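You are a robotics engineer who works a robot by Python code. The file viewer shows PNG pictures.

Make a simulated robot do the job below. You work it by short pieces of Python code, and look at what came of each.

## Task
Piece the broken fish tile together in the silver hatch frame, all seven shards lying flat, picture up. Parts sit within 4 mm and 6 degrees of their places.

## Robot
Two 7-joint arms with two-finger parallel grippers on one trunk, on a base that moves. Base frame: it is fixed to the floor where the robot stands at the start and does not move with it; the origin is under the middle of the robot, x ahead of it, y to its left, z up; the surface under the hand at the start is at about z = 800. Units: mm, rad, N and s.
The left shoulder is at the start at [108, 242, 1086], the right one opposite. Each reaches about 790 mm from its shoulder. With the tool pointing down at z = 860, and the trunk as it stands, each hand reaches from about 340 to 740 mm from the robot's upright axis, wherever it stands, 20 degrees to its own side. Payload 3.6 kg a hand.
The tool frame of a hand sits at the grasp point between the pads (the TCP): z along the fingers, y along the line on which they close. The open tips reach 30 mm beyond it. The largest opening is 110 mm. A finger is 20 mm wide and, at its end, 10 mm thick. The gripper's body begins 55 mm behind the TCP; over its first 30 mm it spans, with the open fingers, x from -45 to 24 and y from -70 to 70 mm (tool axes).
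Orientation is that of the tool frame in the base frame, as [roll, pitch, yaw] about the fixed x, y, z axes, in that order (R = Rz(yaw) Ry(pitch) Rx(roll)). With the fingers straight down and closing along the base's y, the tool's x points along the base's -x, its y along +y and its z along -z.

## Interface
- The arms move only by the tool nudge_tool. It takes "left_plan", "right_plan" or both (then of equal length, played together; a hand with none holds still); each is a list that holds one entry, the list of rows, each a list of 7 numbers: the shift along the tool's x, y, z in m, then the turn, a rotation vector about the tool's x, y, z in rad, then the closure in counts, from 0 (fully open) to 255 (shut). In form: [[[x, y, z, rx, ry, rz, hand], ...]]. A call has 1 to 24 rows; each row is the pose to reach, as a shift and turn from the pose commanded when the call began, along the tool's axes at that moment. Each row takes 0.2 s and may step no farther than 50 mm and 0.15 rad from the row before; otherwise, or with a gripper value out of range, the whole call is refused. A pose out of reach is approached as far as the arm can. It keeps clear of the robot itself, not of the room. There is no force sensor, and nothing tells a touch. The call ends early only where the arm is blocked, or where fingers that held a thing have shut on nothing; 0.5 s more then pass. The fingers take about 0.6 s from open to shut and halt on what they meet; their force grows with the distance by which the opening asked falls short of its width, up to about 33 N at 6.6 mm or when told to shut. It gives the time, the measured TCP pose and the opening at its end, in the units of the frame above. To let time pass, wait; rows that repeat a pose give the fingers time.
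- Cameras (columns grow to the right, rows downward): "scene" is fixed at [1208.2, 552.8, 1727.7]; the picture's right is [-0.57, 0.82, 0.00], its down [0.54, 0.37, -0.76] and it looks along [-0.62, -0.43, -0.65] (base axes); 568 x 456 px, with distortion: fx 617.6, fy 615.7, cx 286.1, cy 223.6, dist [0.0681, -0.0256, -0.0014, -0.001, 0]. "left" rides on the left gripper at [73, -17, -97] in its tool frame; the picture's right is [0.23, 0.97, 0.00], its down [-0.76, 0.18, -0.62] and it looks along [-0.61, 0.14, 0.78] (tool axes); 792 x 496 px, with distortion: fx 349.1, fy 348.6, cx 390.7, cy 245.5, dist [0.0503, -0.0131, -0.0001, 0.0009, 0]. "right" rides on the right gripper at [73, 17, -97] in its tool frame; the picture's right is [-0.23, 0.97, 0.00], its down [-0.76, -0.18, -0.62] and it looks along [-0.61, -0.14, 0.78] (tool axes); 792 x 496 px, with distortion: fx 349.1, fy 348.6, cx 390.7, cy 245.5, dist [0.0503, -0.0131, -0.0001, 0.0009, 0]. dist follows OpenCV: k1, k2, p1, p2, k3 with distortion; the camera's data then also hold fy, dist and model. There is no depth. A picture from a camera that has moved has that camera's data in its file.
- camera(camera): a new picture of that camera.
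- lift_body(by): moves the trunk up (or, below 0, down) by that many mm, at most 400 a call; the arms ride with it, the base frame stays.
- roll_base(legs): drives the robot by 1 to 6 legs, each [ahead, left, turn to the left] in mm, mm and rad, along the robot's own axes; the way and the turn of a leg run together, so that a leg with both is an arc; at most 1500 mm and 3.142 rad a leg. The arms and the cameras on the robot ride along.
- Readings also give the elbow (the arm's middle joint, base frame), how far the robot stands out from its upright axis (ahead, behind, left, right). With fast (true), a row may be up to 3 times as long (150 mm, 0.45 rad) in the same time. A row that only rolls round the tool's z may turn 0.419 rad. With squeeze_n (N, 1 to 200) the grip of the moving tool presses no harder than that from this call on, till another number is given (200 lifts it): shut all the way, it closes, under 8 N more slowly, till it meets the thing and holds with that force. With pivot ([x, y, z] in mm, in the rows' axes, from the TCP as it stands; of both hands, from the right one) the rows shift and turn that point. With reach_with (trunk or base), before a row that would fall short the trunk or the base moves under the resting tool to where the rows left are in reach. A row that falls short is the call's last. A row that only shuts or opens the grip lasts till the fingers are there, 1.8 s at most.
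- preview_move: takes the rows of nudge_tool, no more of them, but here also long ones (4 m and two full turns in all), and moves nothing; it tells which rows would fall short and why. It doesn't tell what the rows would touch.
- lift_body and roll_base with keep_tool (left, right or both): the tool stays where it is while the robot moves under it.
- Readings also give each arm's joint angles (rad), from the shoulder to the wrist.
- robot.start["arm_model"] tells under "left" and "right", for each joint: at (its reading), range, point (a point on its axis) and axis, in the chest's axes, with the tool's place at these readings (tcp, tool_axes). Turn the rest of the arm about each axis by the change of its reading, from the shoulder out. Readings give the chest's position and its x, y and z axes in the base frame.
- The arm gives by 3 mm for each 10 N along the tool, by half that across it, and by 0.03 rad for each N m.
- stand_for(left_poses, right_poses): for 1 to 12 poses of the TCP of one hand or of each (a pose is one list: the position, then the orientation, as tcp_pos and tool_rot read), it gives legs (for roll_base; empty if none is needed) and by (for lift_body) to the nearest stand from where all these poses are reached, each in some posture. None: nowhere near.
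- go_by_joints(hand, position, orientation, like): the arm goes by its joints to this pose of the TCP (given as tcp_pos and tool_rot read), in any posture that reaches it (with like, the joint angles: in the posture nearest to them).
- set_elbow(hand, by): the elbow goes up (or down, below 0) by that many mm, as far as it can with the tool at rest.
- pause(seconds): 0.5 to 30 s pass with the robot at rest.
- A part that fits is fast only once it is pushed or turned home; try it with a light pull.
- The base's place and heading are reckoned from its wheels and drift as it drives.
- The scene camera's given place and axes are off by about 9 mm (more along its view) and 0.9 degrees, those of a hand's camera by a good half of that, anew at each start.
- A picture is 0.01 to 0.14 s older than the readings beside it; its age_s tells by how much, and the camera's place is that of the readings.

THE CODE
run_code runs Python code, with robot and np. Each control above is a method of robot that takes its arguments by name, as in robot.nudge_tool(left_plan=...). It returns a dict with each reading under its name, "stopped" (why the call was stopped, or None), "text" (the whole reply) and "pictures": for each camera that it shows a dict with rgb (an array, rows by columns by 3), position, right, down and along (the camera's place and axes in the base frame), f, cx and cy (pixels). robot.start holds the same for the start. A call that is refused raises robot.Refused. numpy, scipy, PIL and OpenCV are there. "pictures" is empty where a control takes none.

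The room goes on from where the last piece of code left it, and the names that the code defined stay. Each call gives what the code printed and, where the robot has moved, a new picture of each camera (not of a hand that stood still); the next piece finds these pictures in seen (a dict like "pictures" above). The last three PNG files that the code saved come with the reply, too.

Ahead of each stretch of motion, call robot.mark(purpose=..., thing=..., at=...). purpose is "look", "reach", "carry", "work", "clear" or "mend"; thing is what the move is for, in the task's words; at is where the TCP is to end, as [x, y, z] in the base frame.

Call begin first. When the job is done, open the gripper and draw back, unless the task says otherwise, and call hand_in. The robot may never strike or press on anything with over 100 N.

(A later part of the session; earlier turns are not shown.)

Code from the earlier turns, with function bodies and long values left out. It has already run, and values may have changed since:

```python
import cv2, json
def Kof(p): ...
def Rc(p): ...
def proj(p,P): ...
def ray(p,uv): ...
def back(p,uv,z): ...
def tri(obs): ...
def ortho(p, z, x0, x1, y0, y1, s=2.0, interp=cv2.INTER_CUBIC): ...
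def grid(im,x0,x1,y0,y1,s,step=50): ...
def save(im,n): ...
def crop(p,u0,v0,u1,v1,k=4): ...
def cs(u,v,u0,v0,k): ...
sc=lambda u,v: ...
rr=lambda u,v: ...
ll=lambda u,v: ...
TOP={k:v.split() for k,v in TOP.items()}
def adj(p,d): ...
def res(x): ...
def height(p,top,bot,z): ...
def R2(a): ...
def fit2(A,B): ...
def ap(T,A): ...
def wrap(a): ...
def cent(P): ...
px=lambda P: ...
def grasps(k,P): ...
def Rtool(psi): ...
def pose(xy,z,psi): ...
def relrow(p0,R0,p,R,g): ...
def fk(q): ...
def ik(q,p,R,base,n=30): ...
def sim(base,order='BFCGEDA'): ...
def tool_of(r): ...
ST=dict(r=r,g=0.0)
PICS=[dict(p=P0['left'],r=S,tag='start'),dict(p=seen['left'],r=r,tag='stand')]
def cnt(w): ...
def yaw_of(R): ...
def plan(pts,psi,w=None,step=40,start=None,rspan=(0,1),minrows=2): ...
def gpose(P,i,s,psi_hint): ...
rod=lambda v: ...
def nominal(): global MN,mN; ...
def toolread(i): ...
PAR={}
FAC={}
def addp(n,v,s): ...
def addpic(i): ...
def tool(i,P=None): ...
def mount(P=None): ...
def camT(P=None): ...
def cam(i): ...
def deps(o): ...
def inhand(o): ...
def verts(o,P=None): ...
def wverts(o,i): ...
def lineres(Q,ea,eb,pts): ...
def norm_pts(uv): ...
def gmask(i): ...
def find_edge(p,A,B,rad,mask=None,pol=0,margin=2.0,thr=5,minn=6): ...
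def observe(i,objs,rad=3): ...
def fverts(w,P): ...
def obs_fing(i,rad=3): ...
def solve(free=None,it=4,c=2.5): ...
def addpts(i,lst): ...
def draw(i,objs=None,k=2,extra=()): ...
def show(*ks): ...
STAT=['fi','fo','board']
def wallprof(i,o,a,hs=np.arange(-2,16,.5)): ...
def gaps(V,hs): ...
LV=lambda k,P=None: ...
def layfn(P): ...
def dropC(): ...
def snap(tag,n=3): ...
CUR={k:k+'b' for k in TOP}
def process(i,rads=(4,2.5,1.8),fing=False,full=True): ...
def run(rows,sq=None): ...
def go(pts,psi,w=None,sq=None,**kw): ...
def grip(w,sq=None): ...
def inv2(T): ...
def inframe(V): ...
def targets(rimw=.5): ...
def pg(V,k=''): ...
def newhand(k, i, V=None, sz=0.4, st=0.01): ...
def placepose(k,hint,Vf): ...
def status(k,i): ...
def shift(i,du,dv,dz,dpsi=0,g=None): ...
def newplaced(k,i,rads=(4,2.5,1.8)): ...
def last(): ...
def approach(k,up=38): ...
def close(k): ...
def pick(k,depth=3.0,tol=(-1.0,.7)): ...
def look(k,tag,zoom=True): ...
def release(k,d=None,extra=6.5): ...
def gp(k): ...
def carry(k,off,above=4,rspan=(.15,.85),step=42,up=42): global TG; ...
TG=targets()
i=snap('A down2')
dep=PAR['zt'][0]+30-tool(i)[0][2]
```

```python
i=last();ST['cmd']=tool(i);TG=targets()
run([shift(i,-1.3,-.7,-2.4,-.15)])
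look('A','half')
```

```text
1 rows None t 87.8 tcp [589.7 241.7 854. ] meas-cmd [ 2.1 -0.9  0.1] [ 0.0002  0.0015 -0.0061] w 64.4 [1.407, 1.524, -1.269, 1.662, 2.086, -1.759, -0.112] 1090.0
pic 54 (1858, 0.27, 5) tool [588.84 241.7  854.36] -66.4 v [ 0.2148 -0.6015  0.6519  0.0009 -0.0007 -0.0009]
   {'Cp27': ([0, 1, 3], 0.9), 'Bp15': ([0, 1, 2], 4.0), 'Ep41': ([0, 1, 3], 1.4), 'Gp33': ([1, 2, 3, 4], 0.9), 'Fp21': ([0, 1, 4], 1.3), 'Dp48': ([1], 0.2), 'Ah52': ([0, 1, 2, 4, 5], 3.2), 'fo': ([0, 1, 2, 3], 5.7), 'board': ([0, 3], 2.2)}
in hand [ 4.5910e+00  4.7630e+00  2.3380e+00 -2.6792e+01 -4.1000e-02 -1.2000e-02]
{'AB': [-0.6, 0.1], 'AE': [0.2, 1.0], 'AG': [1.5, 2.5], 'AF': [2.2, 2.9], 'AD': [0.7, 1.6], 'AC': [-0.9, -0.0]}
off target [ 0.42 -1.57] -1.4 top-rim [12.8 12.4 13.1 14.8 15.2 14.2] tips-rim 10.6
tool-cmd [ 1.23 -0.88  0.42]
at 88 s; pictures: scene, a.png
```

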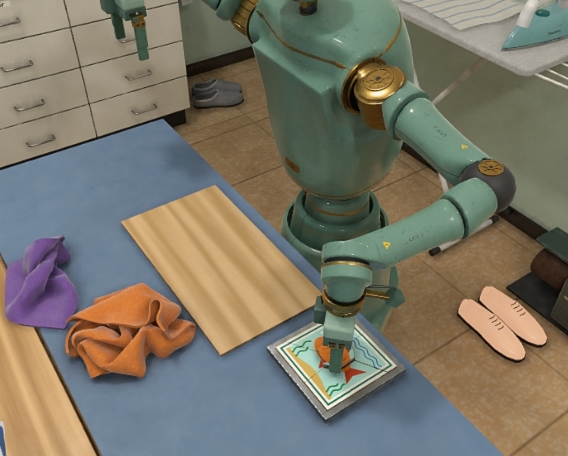

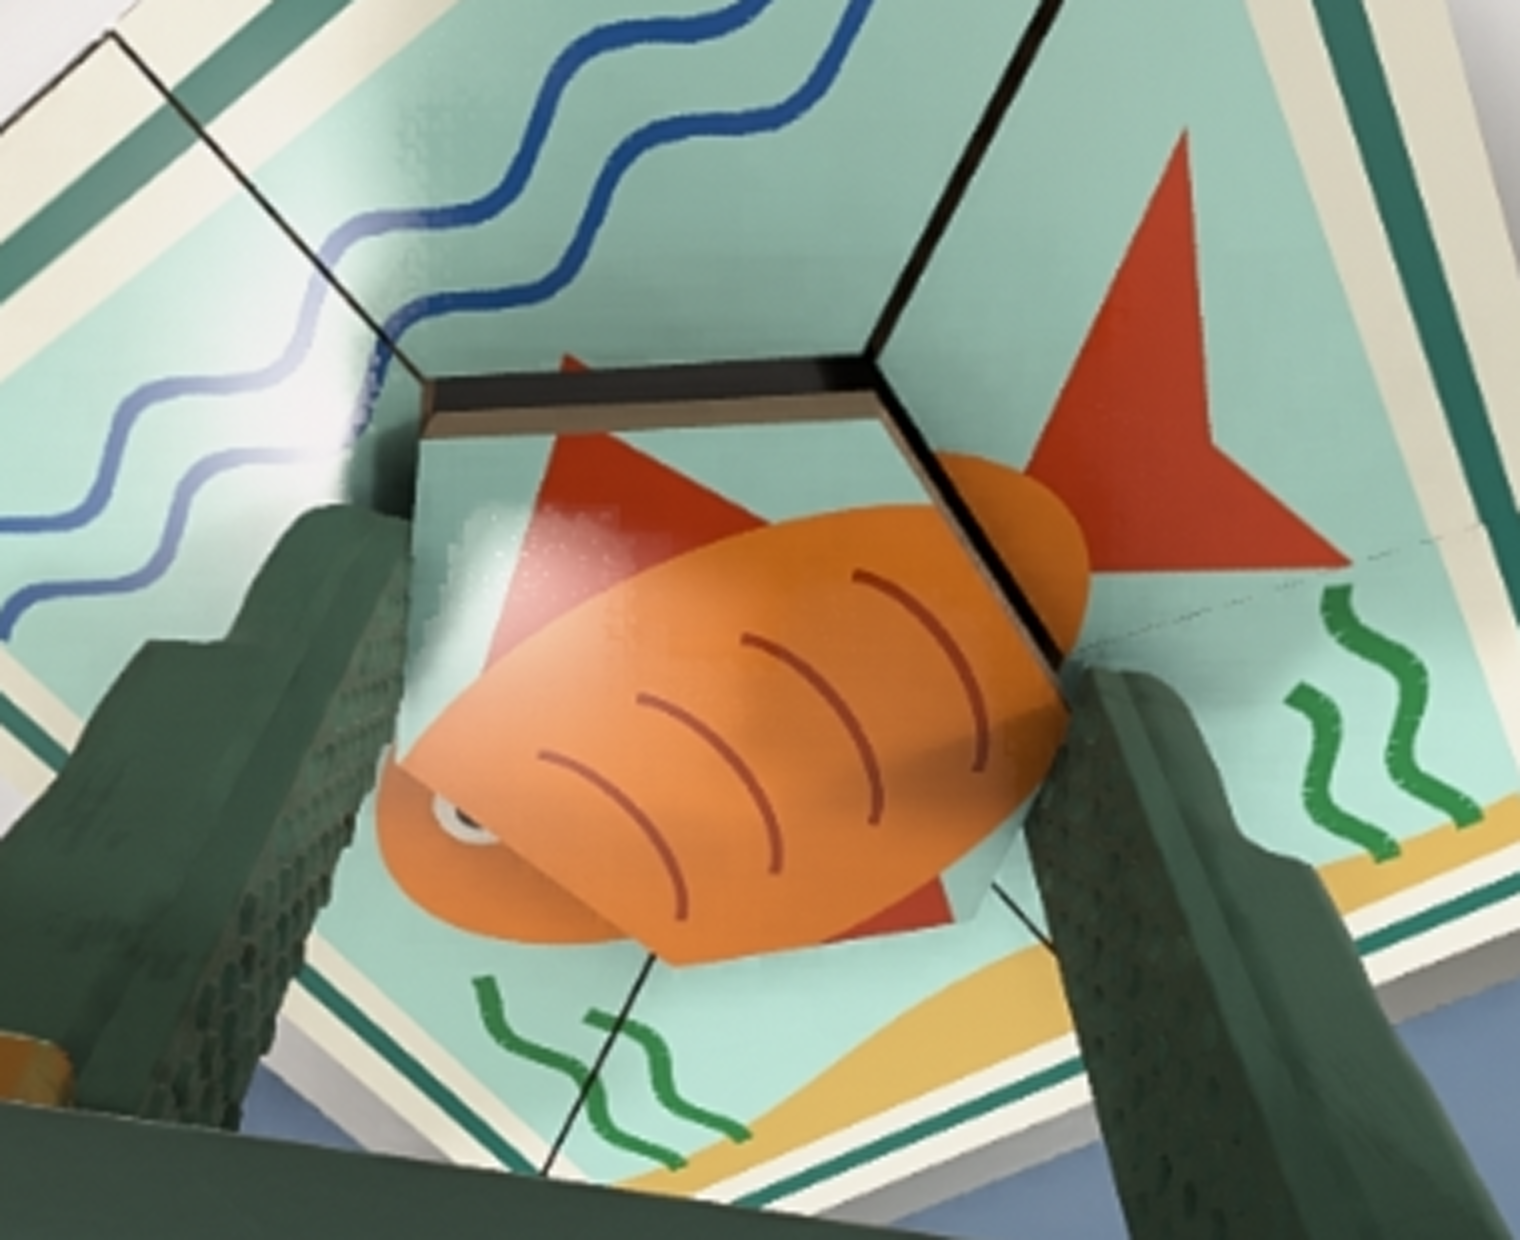

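```python
def texshift(i0,i1):
    out=[]
    def hp(i):
        g=np.log(PICS[i]['p']['rgb'][...,1].astype(np.float32)+10);return cv2.GaussianBlur(g,(0,0),.7)-cv2.GaussianBlur(g,(0,0),3)
    a,b=hp(i0),hp(i1)
    for u0,v0,u1,v1 in[(331,203,352,222),(362,230,378,253),(383,174,428,242),(409,157,436,182),(436,190,452,216)]:
        k=8;A=cv2.resize(a[v0:v1,u0:u1],None,fx=k,fy=k,interpolation=cv2.INTER_CUBIC);B=cv2.resize(b[v0-3:v1+3,u0-3:u1+3],None,fx=k,fy=k,interpolation=cv2.INTER_CUBIC)
        _,mx,_,loc=cv2.minMaxLoc(cv2.matchTemplate(B,A,cv2.TM_CCOEFF_NORMED));out.append((loc[0]/k-3,loc[1]/k-3,round(mx,2)))
    return out
print(texshift(52,53),texshift(52,54))
for key in[(53,'Ah51'),(54,'Ah52')]: FAC.pop(key,None)
CUR['A']='Ah50';print(solve());TG=targets();status('A',53);status('A',54)
```

```text
[(0.0, 0.0, 1.0), (0.0, 0.0, 1.0), (0.0, 0.0, 0.99), (0.0, 0.0, 1.0), (0.0, 0.0, 0.96)] [(0.0, 0.0, 1.0), (0.0, 0.0, 1.0), (0.0, 0.0, 0.99), (0.0, 0.0, 1.0), (0.0, 0.0, 0.96)]
(1838, 0.26, 4)
{'AB': [1.0, 0.9], 'AE': [-0.5, -0.6], 'AG': [-0.5, -0.5], 'AF': [1.4, 1.2], 'AD': [2.7, 2.5], 'AC': [2.4, 2.3]}
off target [1.41 0.96] 0.15 top-rim [15.9 15.8 15.6 15.5 15.7 15.9] tips-rim 12.56
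{'AB': [0.4, 0.6], 'AE': [1.2, 1.4], 'AG': [1.9, 2.3], 'AF': [1.6, 1.7], 'AD': [0.4, 0.6], 'AC': [-0.4, -0.1]}
off target [-0.29 -1.17] -0.37 top-rim [13.9 13.8 13.7 13.6 13.7 13.9] tips-rim 10.6
at 88 s; pictures: none, as the robot has not moved
```

```python
def lookA(tag):
    i=snap('A '+tag);addpic(i);objs=list(CUR.values())+STAT
    for rad in(4,2.5,1.8):
        observe(i,objs,rad);FAC.pop((i,CUR['A']),None);solve(['v%d'%i],it=5,c=4)
    print(solve(it=2),texshift(52,i));status('A',i);print('tool-cmd',(tool(i)[0]-ST['cmd'][0]).round(2),'tops',(PAR['zp']-PAR['zf']).round(2))
    save(crop(PICS[i]['p'],250,80,520,300,5),'a.png');return i
i=last();ST['cmd']=tool(i)
run([shift(i,.2,.7,-1.0,.1)])
lookA('half2')
```

```text
1 rows None t 88.1 tcp [588.2 240.6 853.7] meas-cmd [-0.1 -1.5  0.3] [ 0.0002 -0.0003 -0.0015] w 64.4 [1.405, 1.527, -1.269, 1.665, 2.084, -1.754, -0.113] 1090.0
(1884, 0.27, 7) [(0.0, 0.0, 1.0), (0.0, 0.0, 1.0), (0.0, 0.0, 0.99), (0.0, 0.0, 1.0), (0.0, 0.0, 0.96)]
{'AB': [1.1, 1.3], 'AE': [1.2, 1.4], 'AG': [1.1, 1.5], 'AF': [0.9, 1.0], 'AD': [0.6, 0.8], 'AC': [0.5, 0.7]}
off target [-0.3  -0.24] -0.36 top-rim [13.  12.9 12.8 12.7 12.8 13. ] tips-rim 9.68
tool-cmd [-0.3  -0.12  0.1 ] tops [3.35]
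at 88 s; pictures: scene, a.png
```

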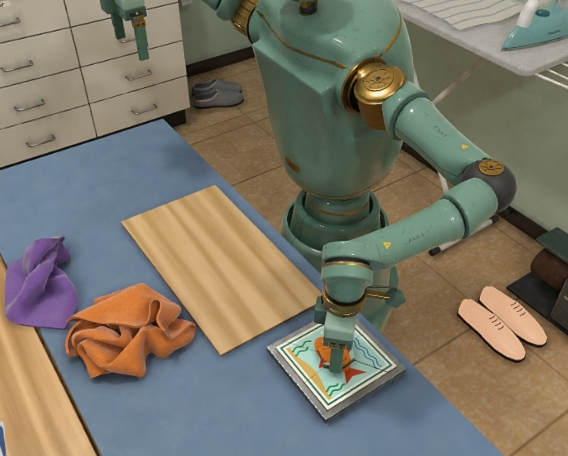

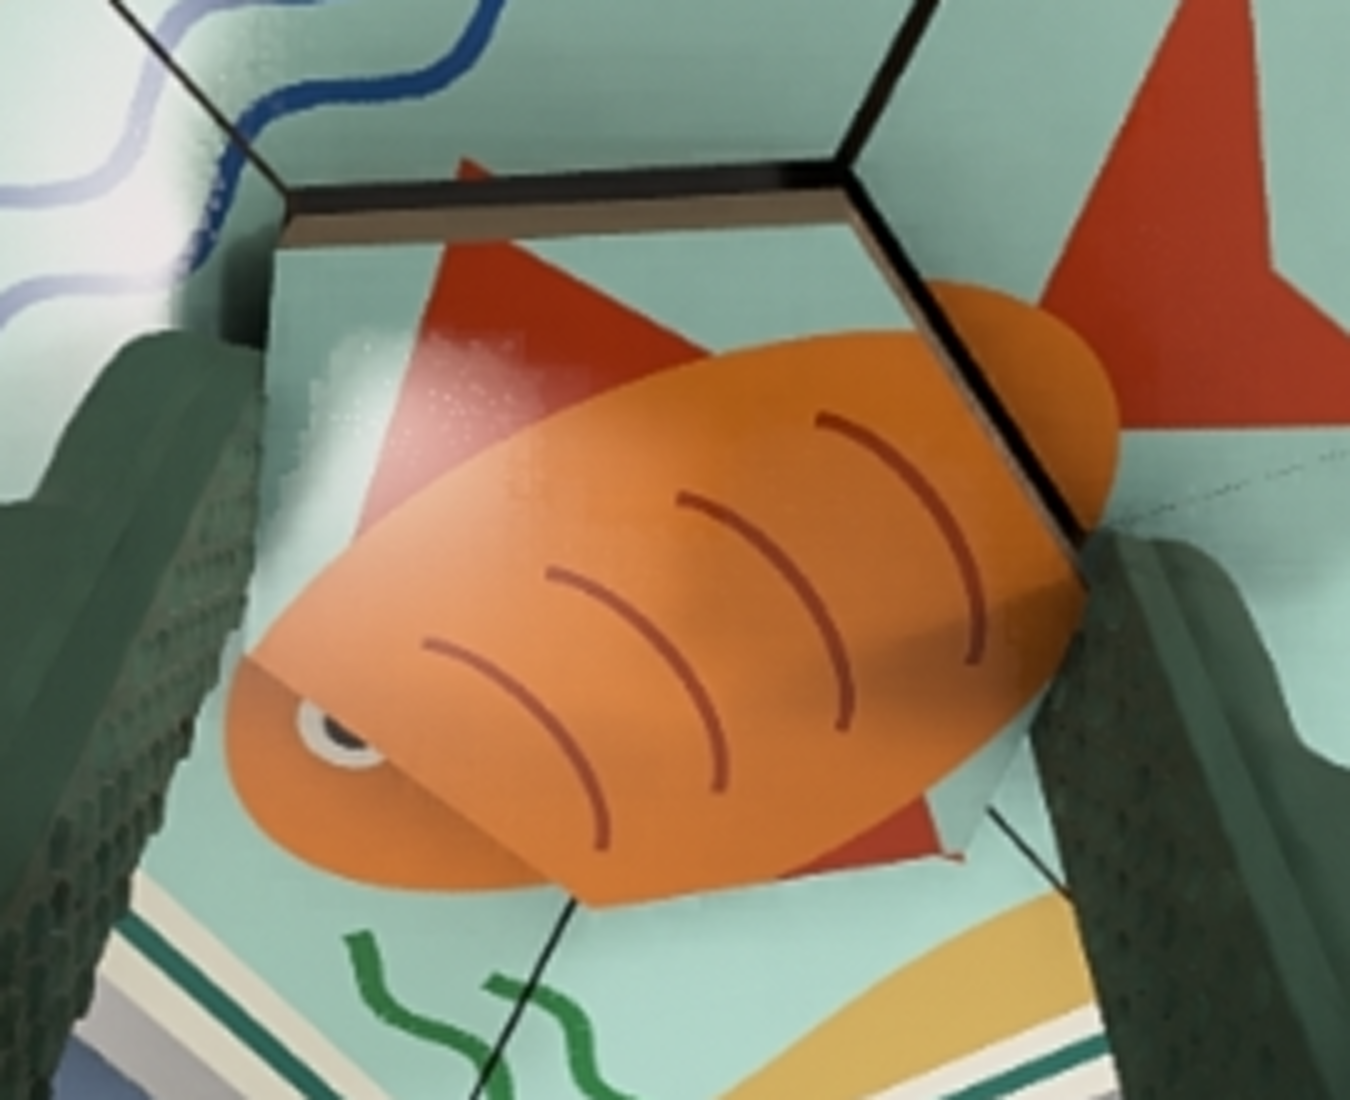

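```python
i=last();ST['cmd']=tool(i)
run([shift(i,.1,.15,-1.8,.05),shift(i,.15,.2,-3.6,.1),shift(i,.15,.2,-5.4,.1)])
lookA('in')
```

```text
3 rows None t 89.0 tcp [588.2 240.5 847.3] meas-cmd [ 0.4 -1.7 -0.8] [ 0.     -0.     -0.0018] w 64.4 [1.395, 1.524, -1.274, 1.662, 2.072, -1.733, -0.122] 1090.0
(1926, 0.28, 8) [(0.0, 0.0, 1.0), (0.0, 0.0, 1.0), (0.0, 0.0, 0.99), (0.0, 0.0, 1.0), (0.0, 0.0, 0.96)]
{'AB': [1.1, 1.3], 'AE': [1.3, 1.5], 'AG': [1.2, 1.6], 'AF': [0.9, 1.0], 'AD': [0.4, 0.7], 'AC': [0.4, 0.6]}
off target [-0.4  -0.28] -0.41 top-rim [7.7 7.6 7.4 7.3 7.5 7.6] tips-rim 4.33
tool-cmd [ 0.13 -0.35  0.04] tops [3.35]
at 89 s; pictures: scene, left, a.png
```

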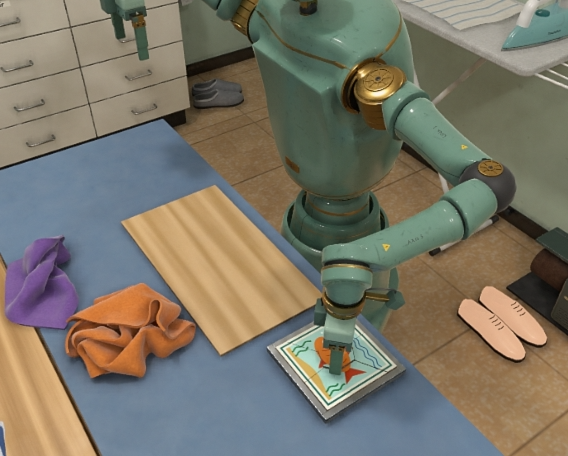

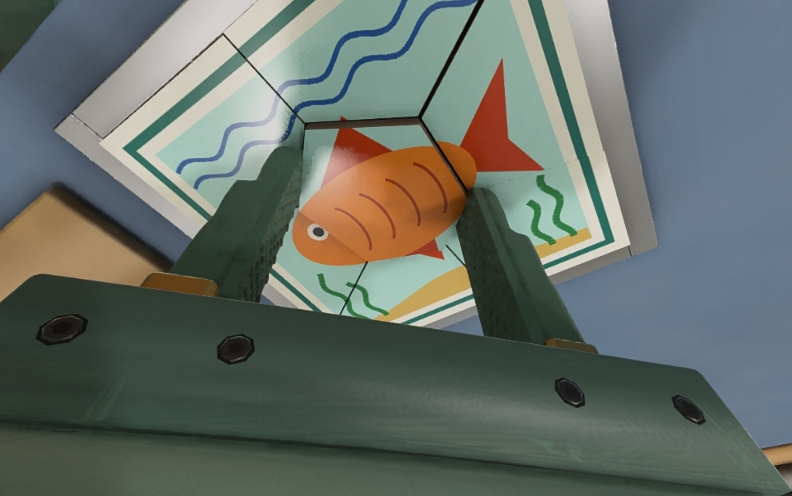

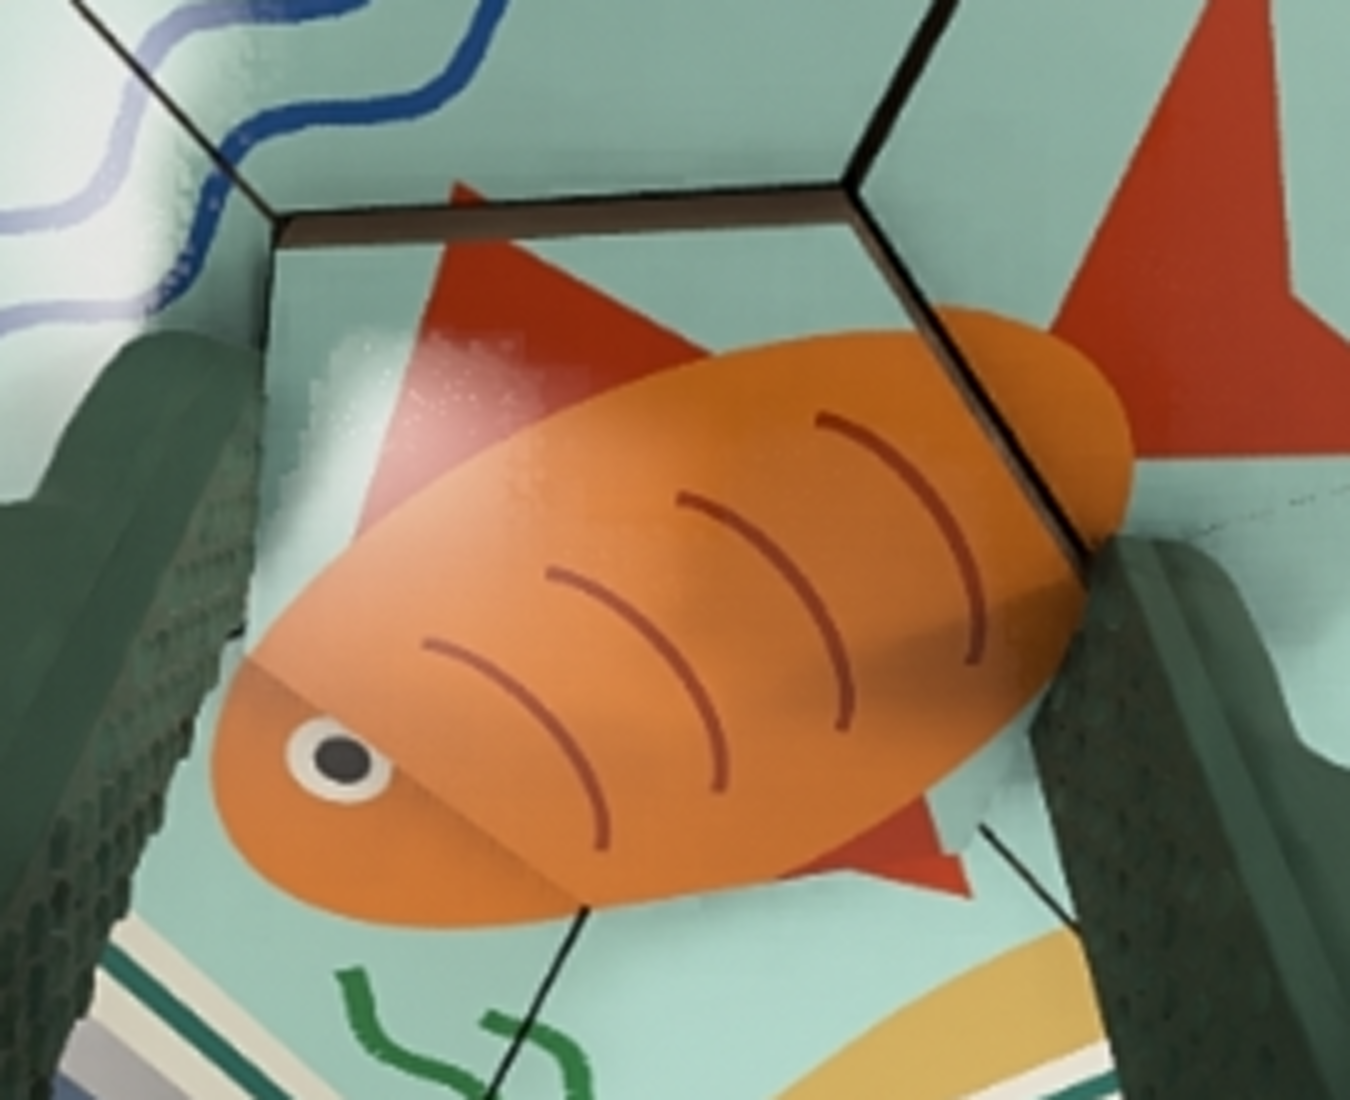

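```python
release('A');save(crop(PICS[last()]['p'],250,80,520,300,5),'a.png')
```

```text
1 rows None t 89.6 tcp [588.4 240.5 847.3] meas-cmd [ 0.4 -1.4 -0.8] [0.0011 0.0019 0.0006] w 71.0 [1.395, 1.522, -1.274, 1.66, 2.072, -1.735, -0.122] 1090.0
pic 57 (1984, 0.29, 11) tool [588.1  241.86 847.98] -66.38 v [ 3.722e-01  5.806e-01  2.933e-01 -9.000e-04 -9.000e-04 -2.000e-04]
   {'Cp27': ([0, 1, 3], 0.9), 'Bp15': ([0, 1, 2, 4], 4.6), 'Ep41': ([0, 1, 2, 3], 0.8), 'Gp33': ([1, 2, 3, 4], 1.3), 'Fp21': ([0, 1, 4], 4.7), 'Dp48': ([1], 0.1), 'Ap53': ([1, 2, 4, 5], 2.9), 'fo': ([0, 1, 2, 3], 4.9), 'board': ([0, 3], 0.8)}
{'AB': [1.1, 1.3], 'AE': [1.2, 1.5], 'AG': [1.3, 1.6], 'AF': [1.0, 1.1], 'AD': [0.5, 0.7], 'AC': [0.4, 0.7]}
off target [-0.35 -0.29] -0.35 top-rim [3.3 3.3 3.3 3.3 3.3 3.3] tips-rim 4.22
tool-cmd [ 0.15 -0.01 -0.12]
at 90 s; pictures: scene, left, a.png
```

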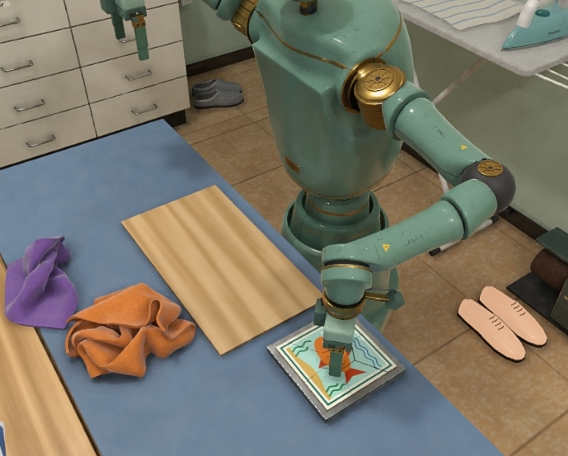

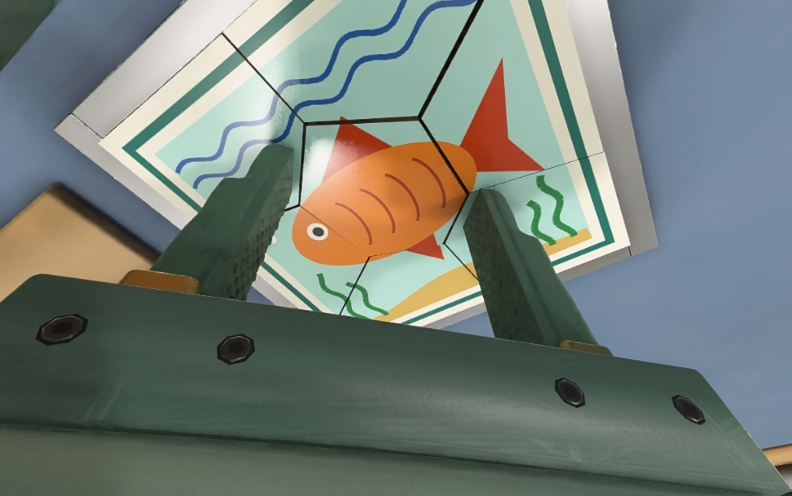

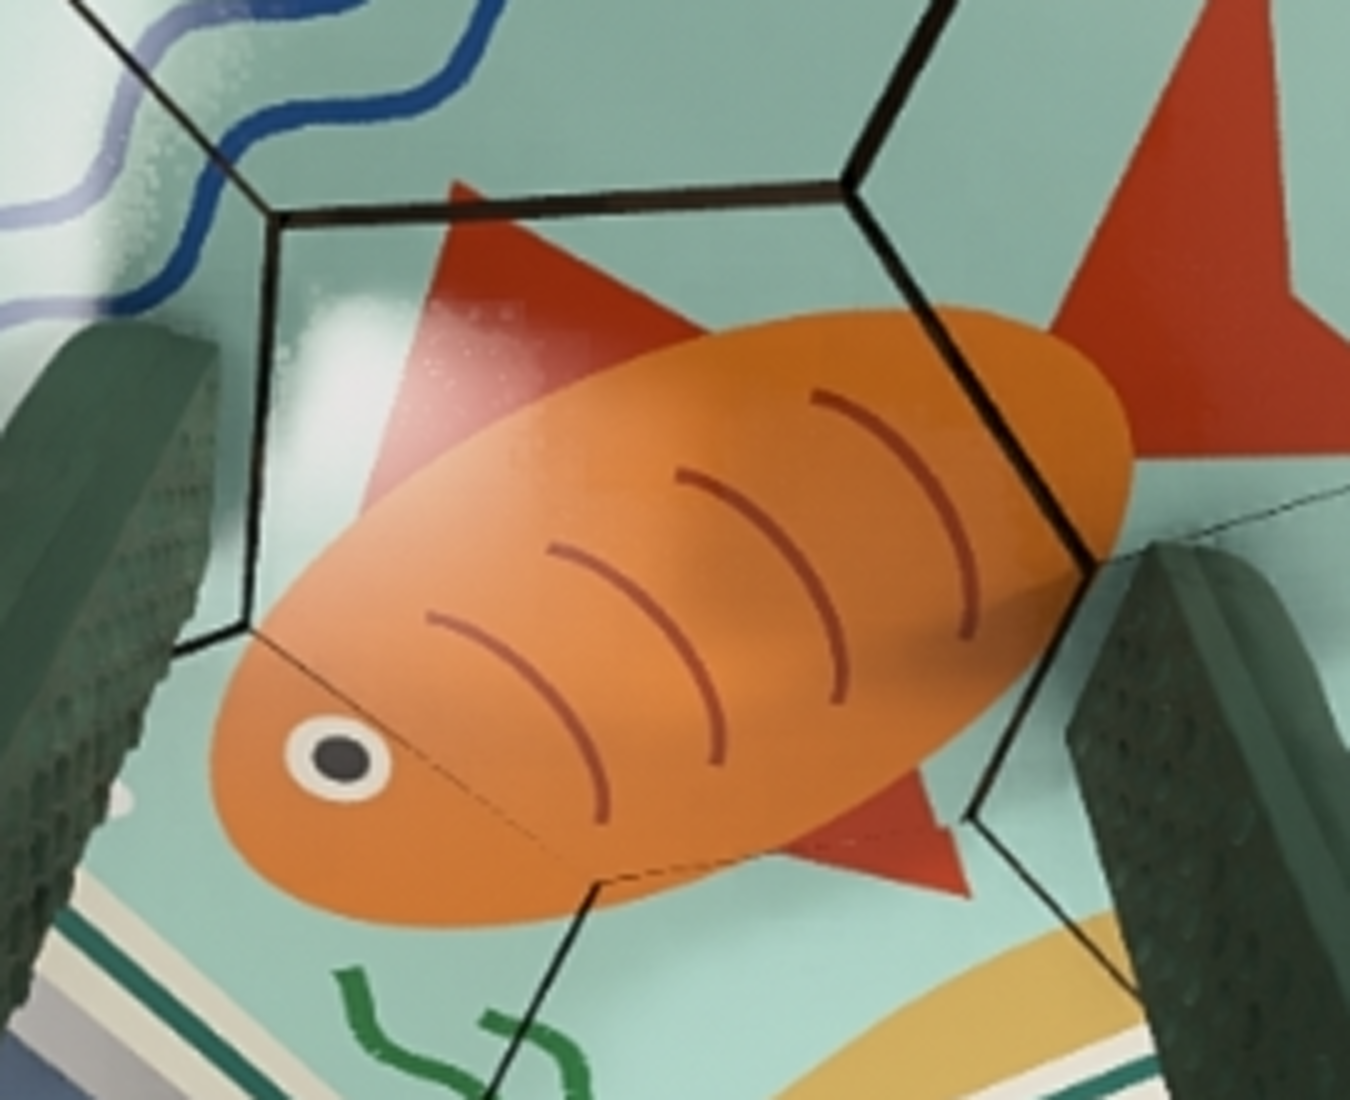

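```python
t,R=ST['cmd']=tool(last());end=np.array([555.,290.,1000.])
robot.mark(purpose='clear',thing='fish tile',at=end.tolist())
go([t+[0,0,50],end],-66,w=110,start=(t,R))
i=snap('final');process(i)
for k in TOP:
    V=inframe(verts(CUR[k]));print(k,'off',(cent(V)-cent(LV(k))).round(1),'deg',np.degrees(fit2(LV(k),V)[2]).round(2))
def topview(i):
    U,V=np.meshgrid((np.arange(760)-380)/4,(380-np.arange(760))/4);Pw=ap(PAR['TF'],np.stack([U,V],-1))
    uv=proj(cam(i),np.dstack([Pw,np.full_like(U,PAR['zp'][0])])).astype(np.float32);return cv2.remap(PICS[i]['p']['rgb'],uv[...,0],uv[...,1],cv2.INTER_CUBIC)
save(np.hstack([topview(i),(topview(i)//2+topview(i-1)//2)]),'a.png')
save(crop(robot.camera(camera='scene')['pictures']['scene'],255,295,415,430,7),'b.png')
```

```text
7 rows None t 91.6 tcp [ 554.6  290.1 1000.6] meas-cmd [-0.4  0.1  0.6] [-0.0021 -0.0027  0.0023] w 110.1 [1.553, 1.644, -0.988, 1.662, 2.534, -2.405, 0.162] 1090.0
pic 58 (2056, 0.3, 12) tool [ 554.64  290.68 1001.08] -65.85 v [ 5.352e-01  7.610e-02  3.248e-01 -2.000e-04 -4.000e-04  4.000e-04]
   {'Cp27': ([0, 1, 2, 3, 4], 6.9), 'Bp15': ([0, 1, 2, 3, 4], 4.8), 'Ep41': ([0, 1, 2, 3], 2.6), 'Gp33': ([0, 1, 2, 3, 4], 3.3), 'Fp21': ([0, 2, 3, 4], 3.6), 'Dp48': ([1, 3], 2.3), 'Ap53': ([0, 1, 2, 3, 4, 5], 6.2), 'fo': ([0, 1, 2, 3], 1.4), 'board': ([3], 0.4)}
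C off [ 0.1 -0.4] deg 0.02
B off [ 0.5 -0.2] deg -0.03
E off [ 0.2 -0.3] deg -0.06
G off [-0.3  0.5] deg 0.04
F off [-0.4  0.1] deg -0.11
D off [-0.4 -0.2] deg -0.06
A off [-0.4 -0.4] deg -0.45
at 92 s; pictures: scene, left, a.png, b.png
```

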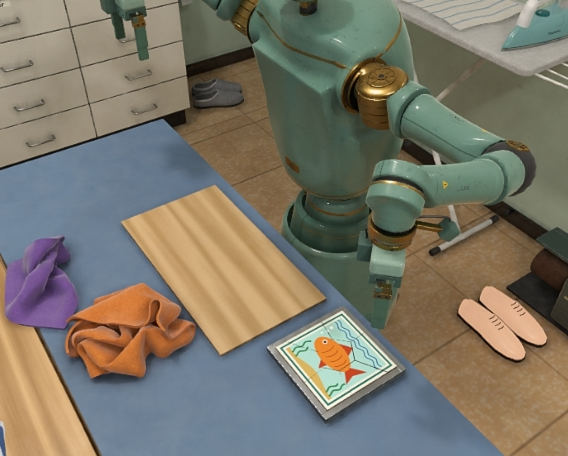

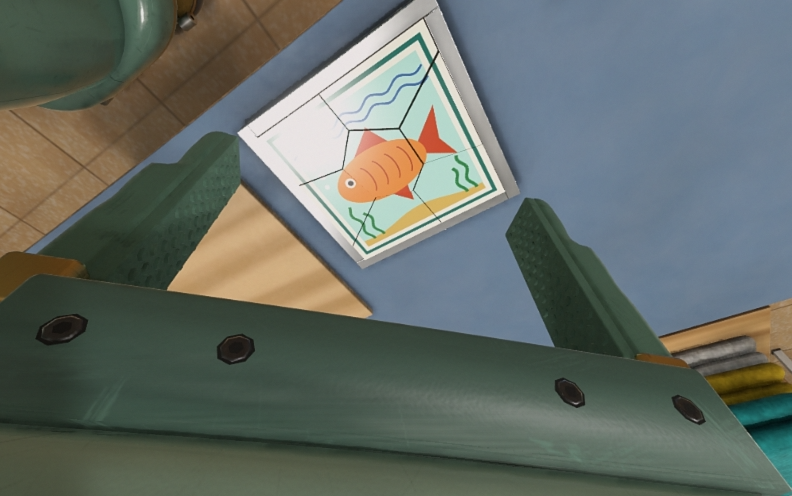

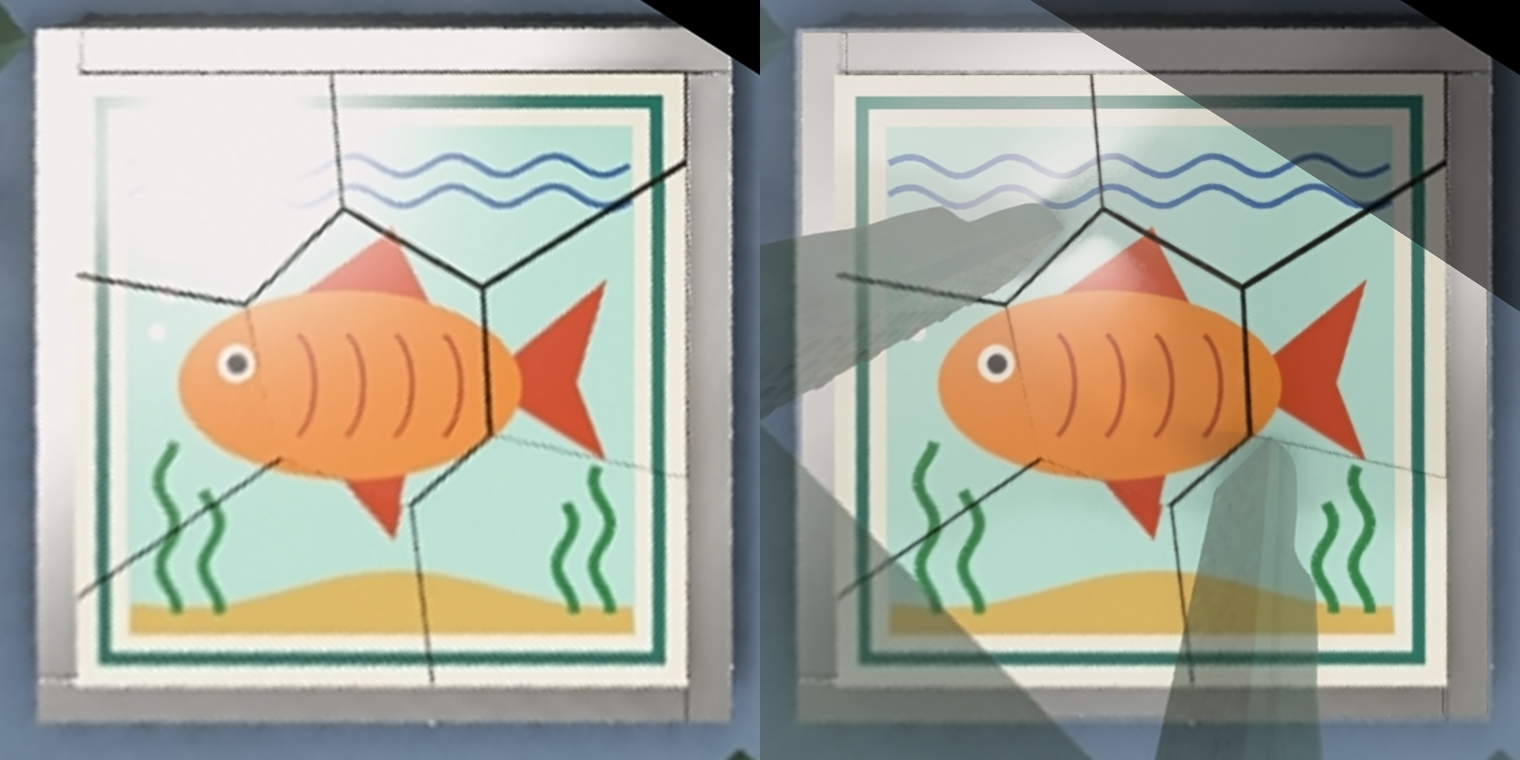

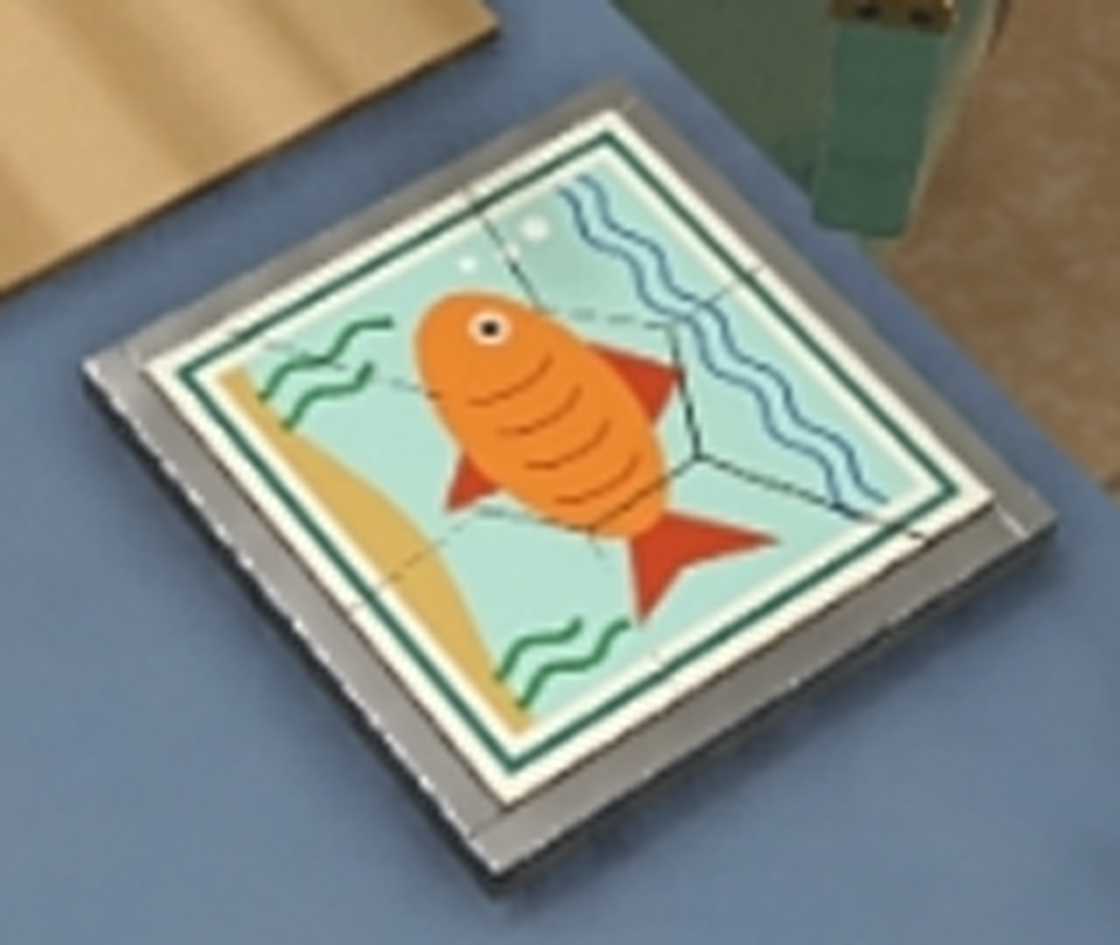

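Request:
hand_in()

```text
Handed in.
```

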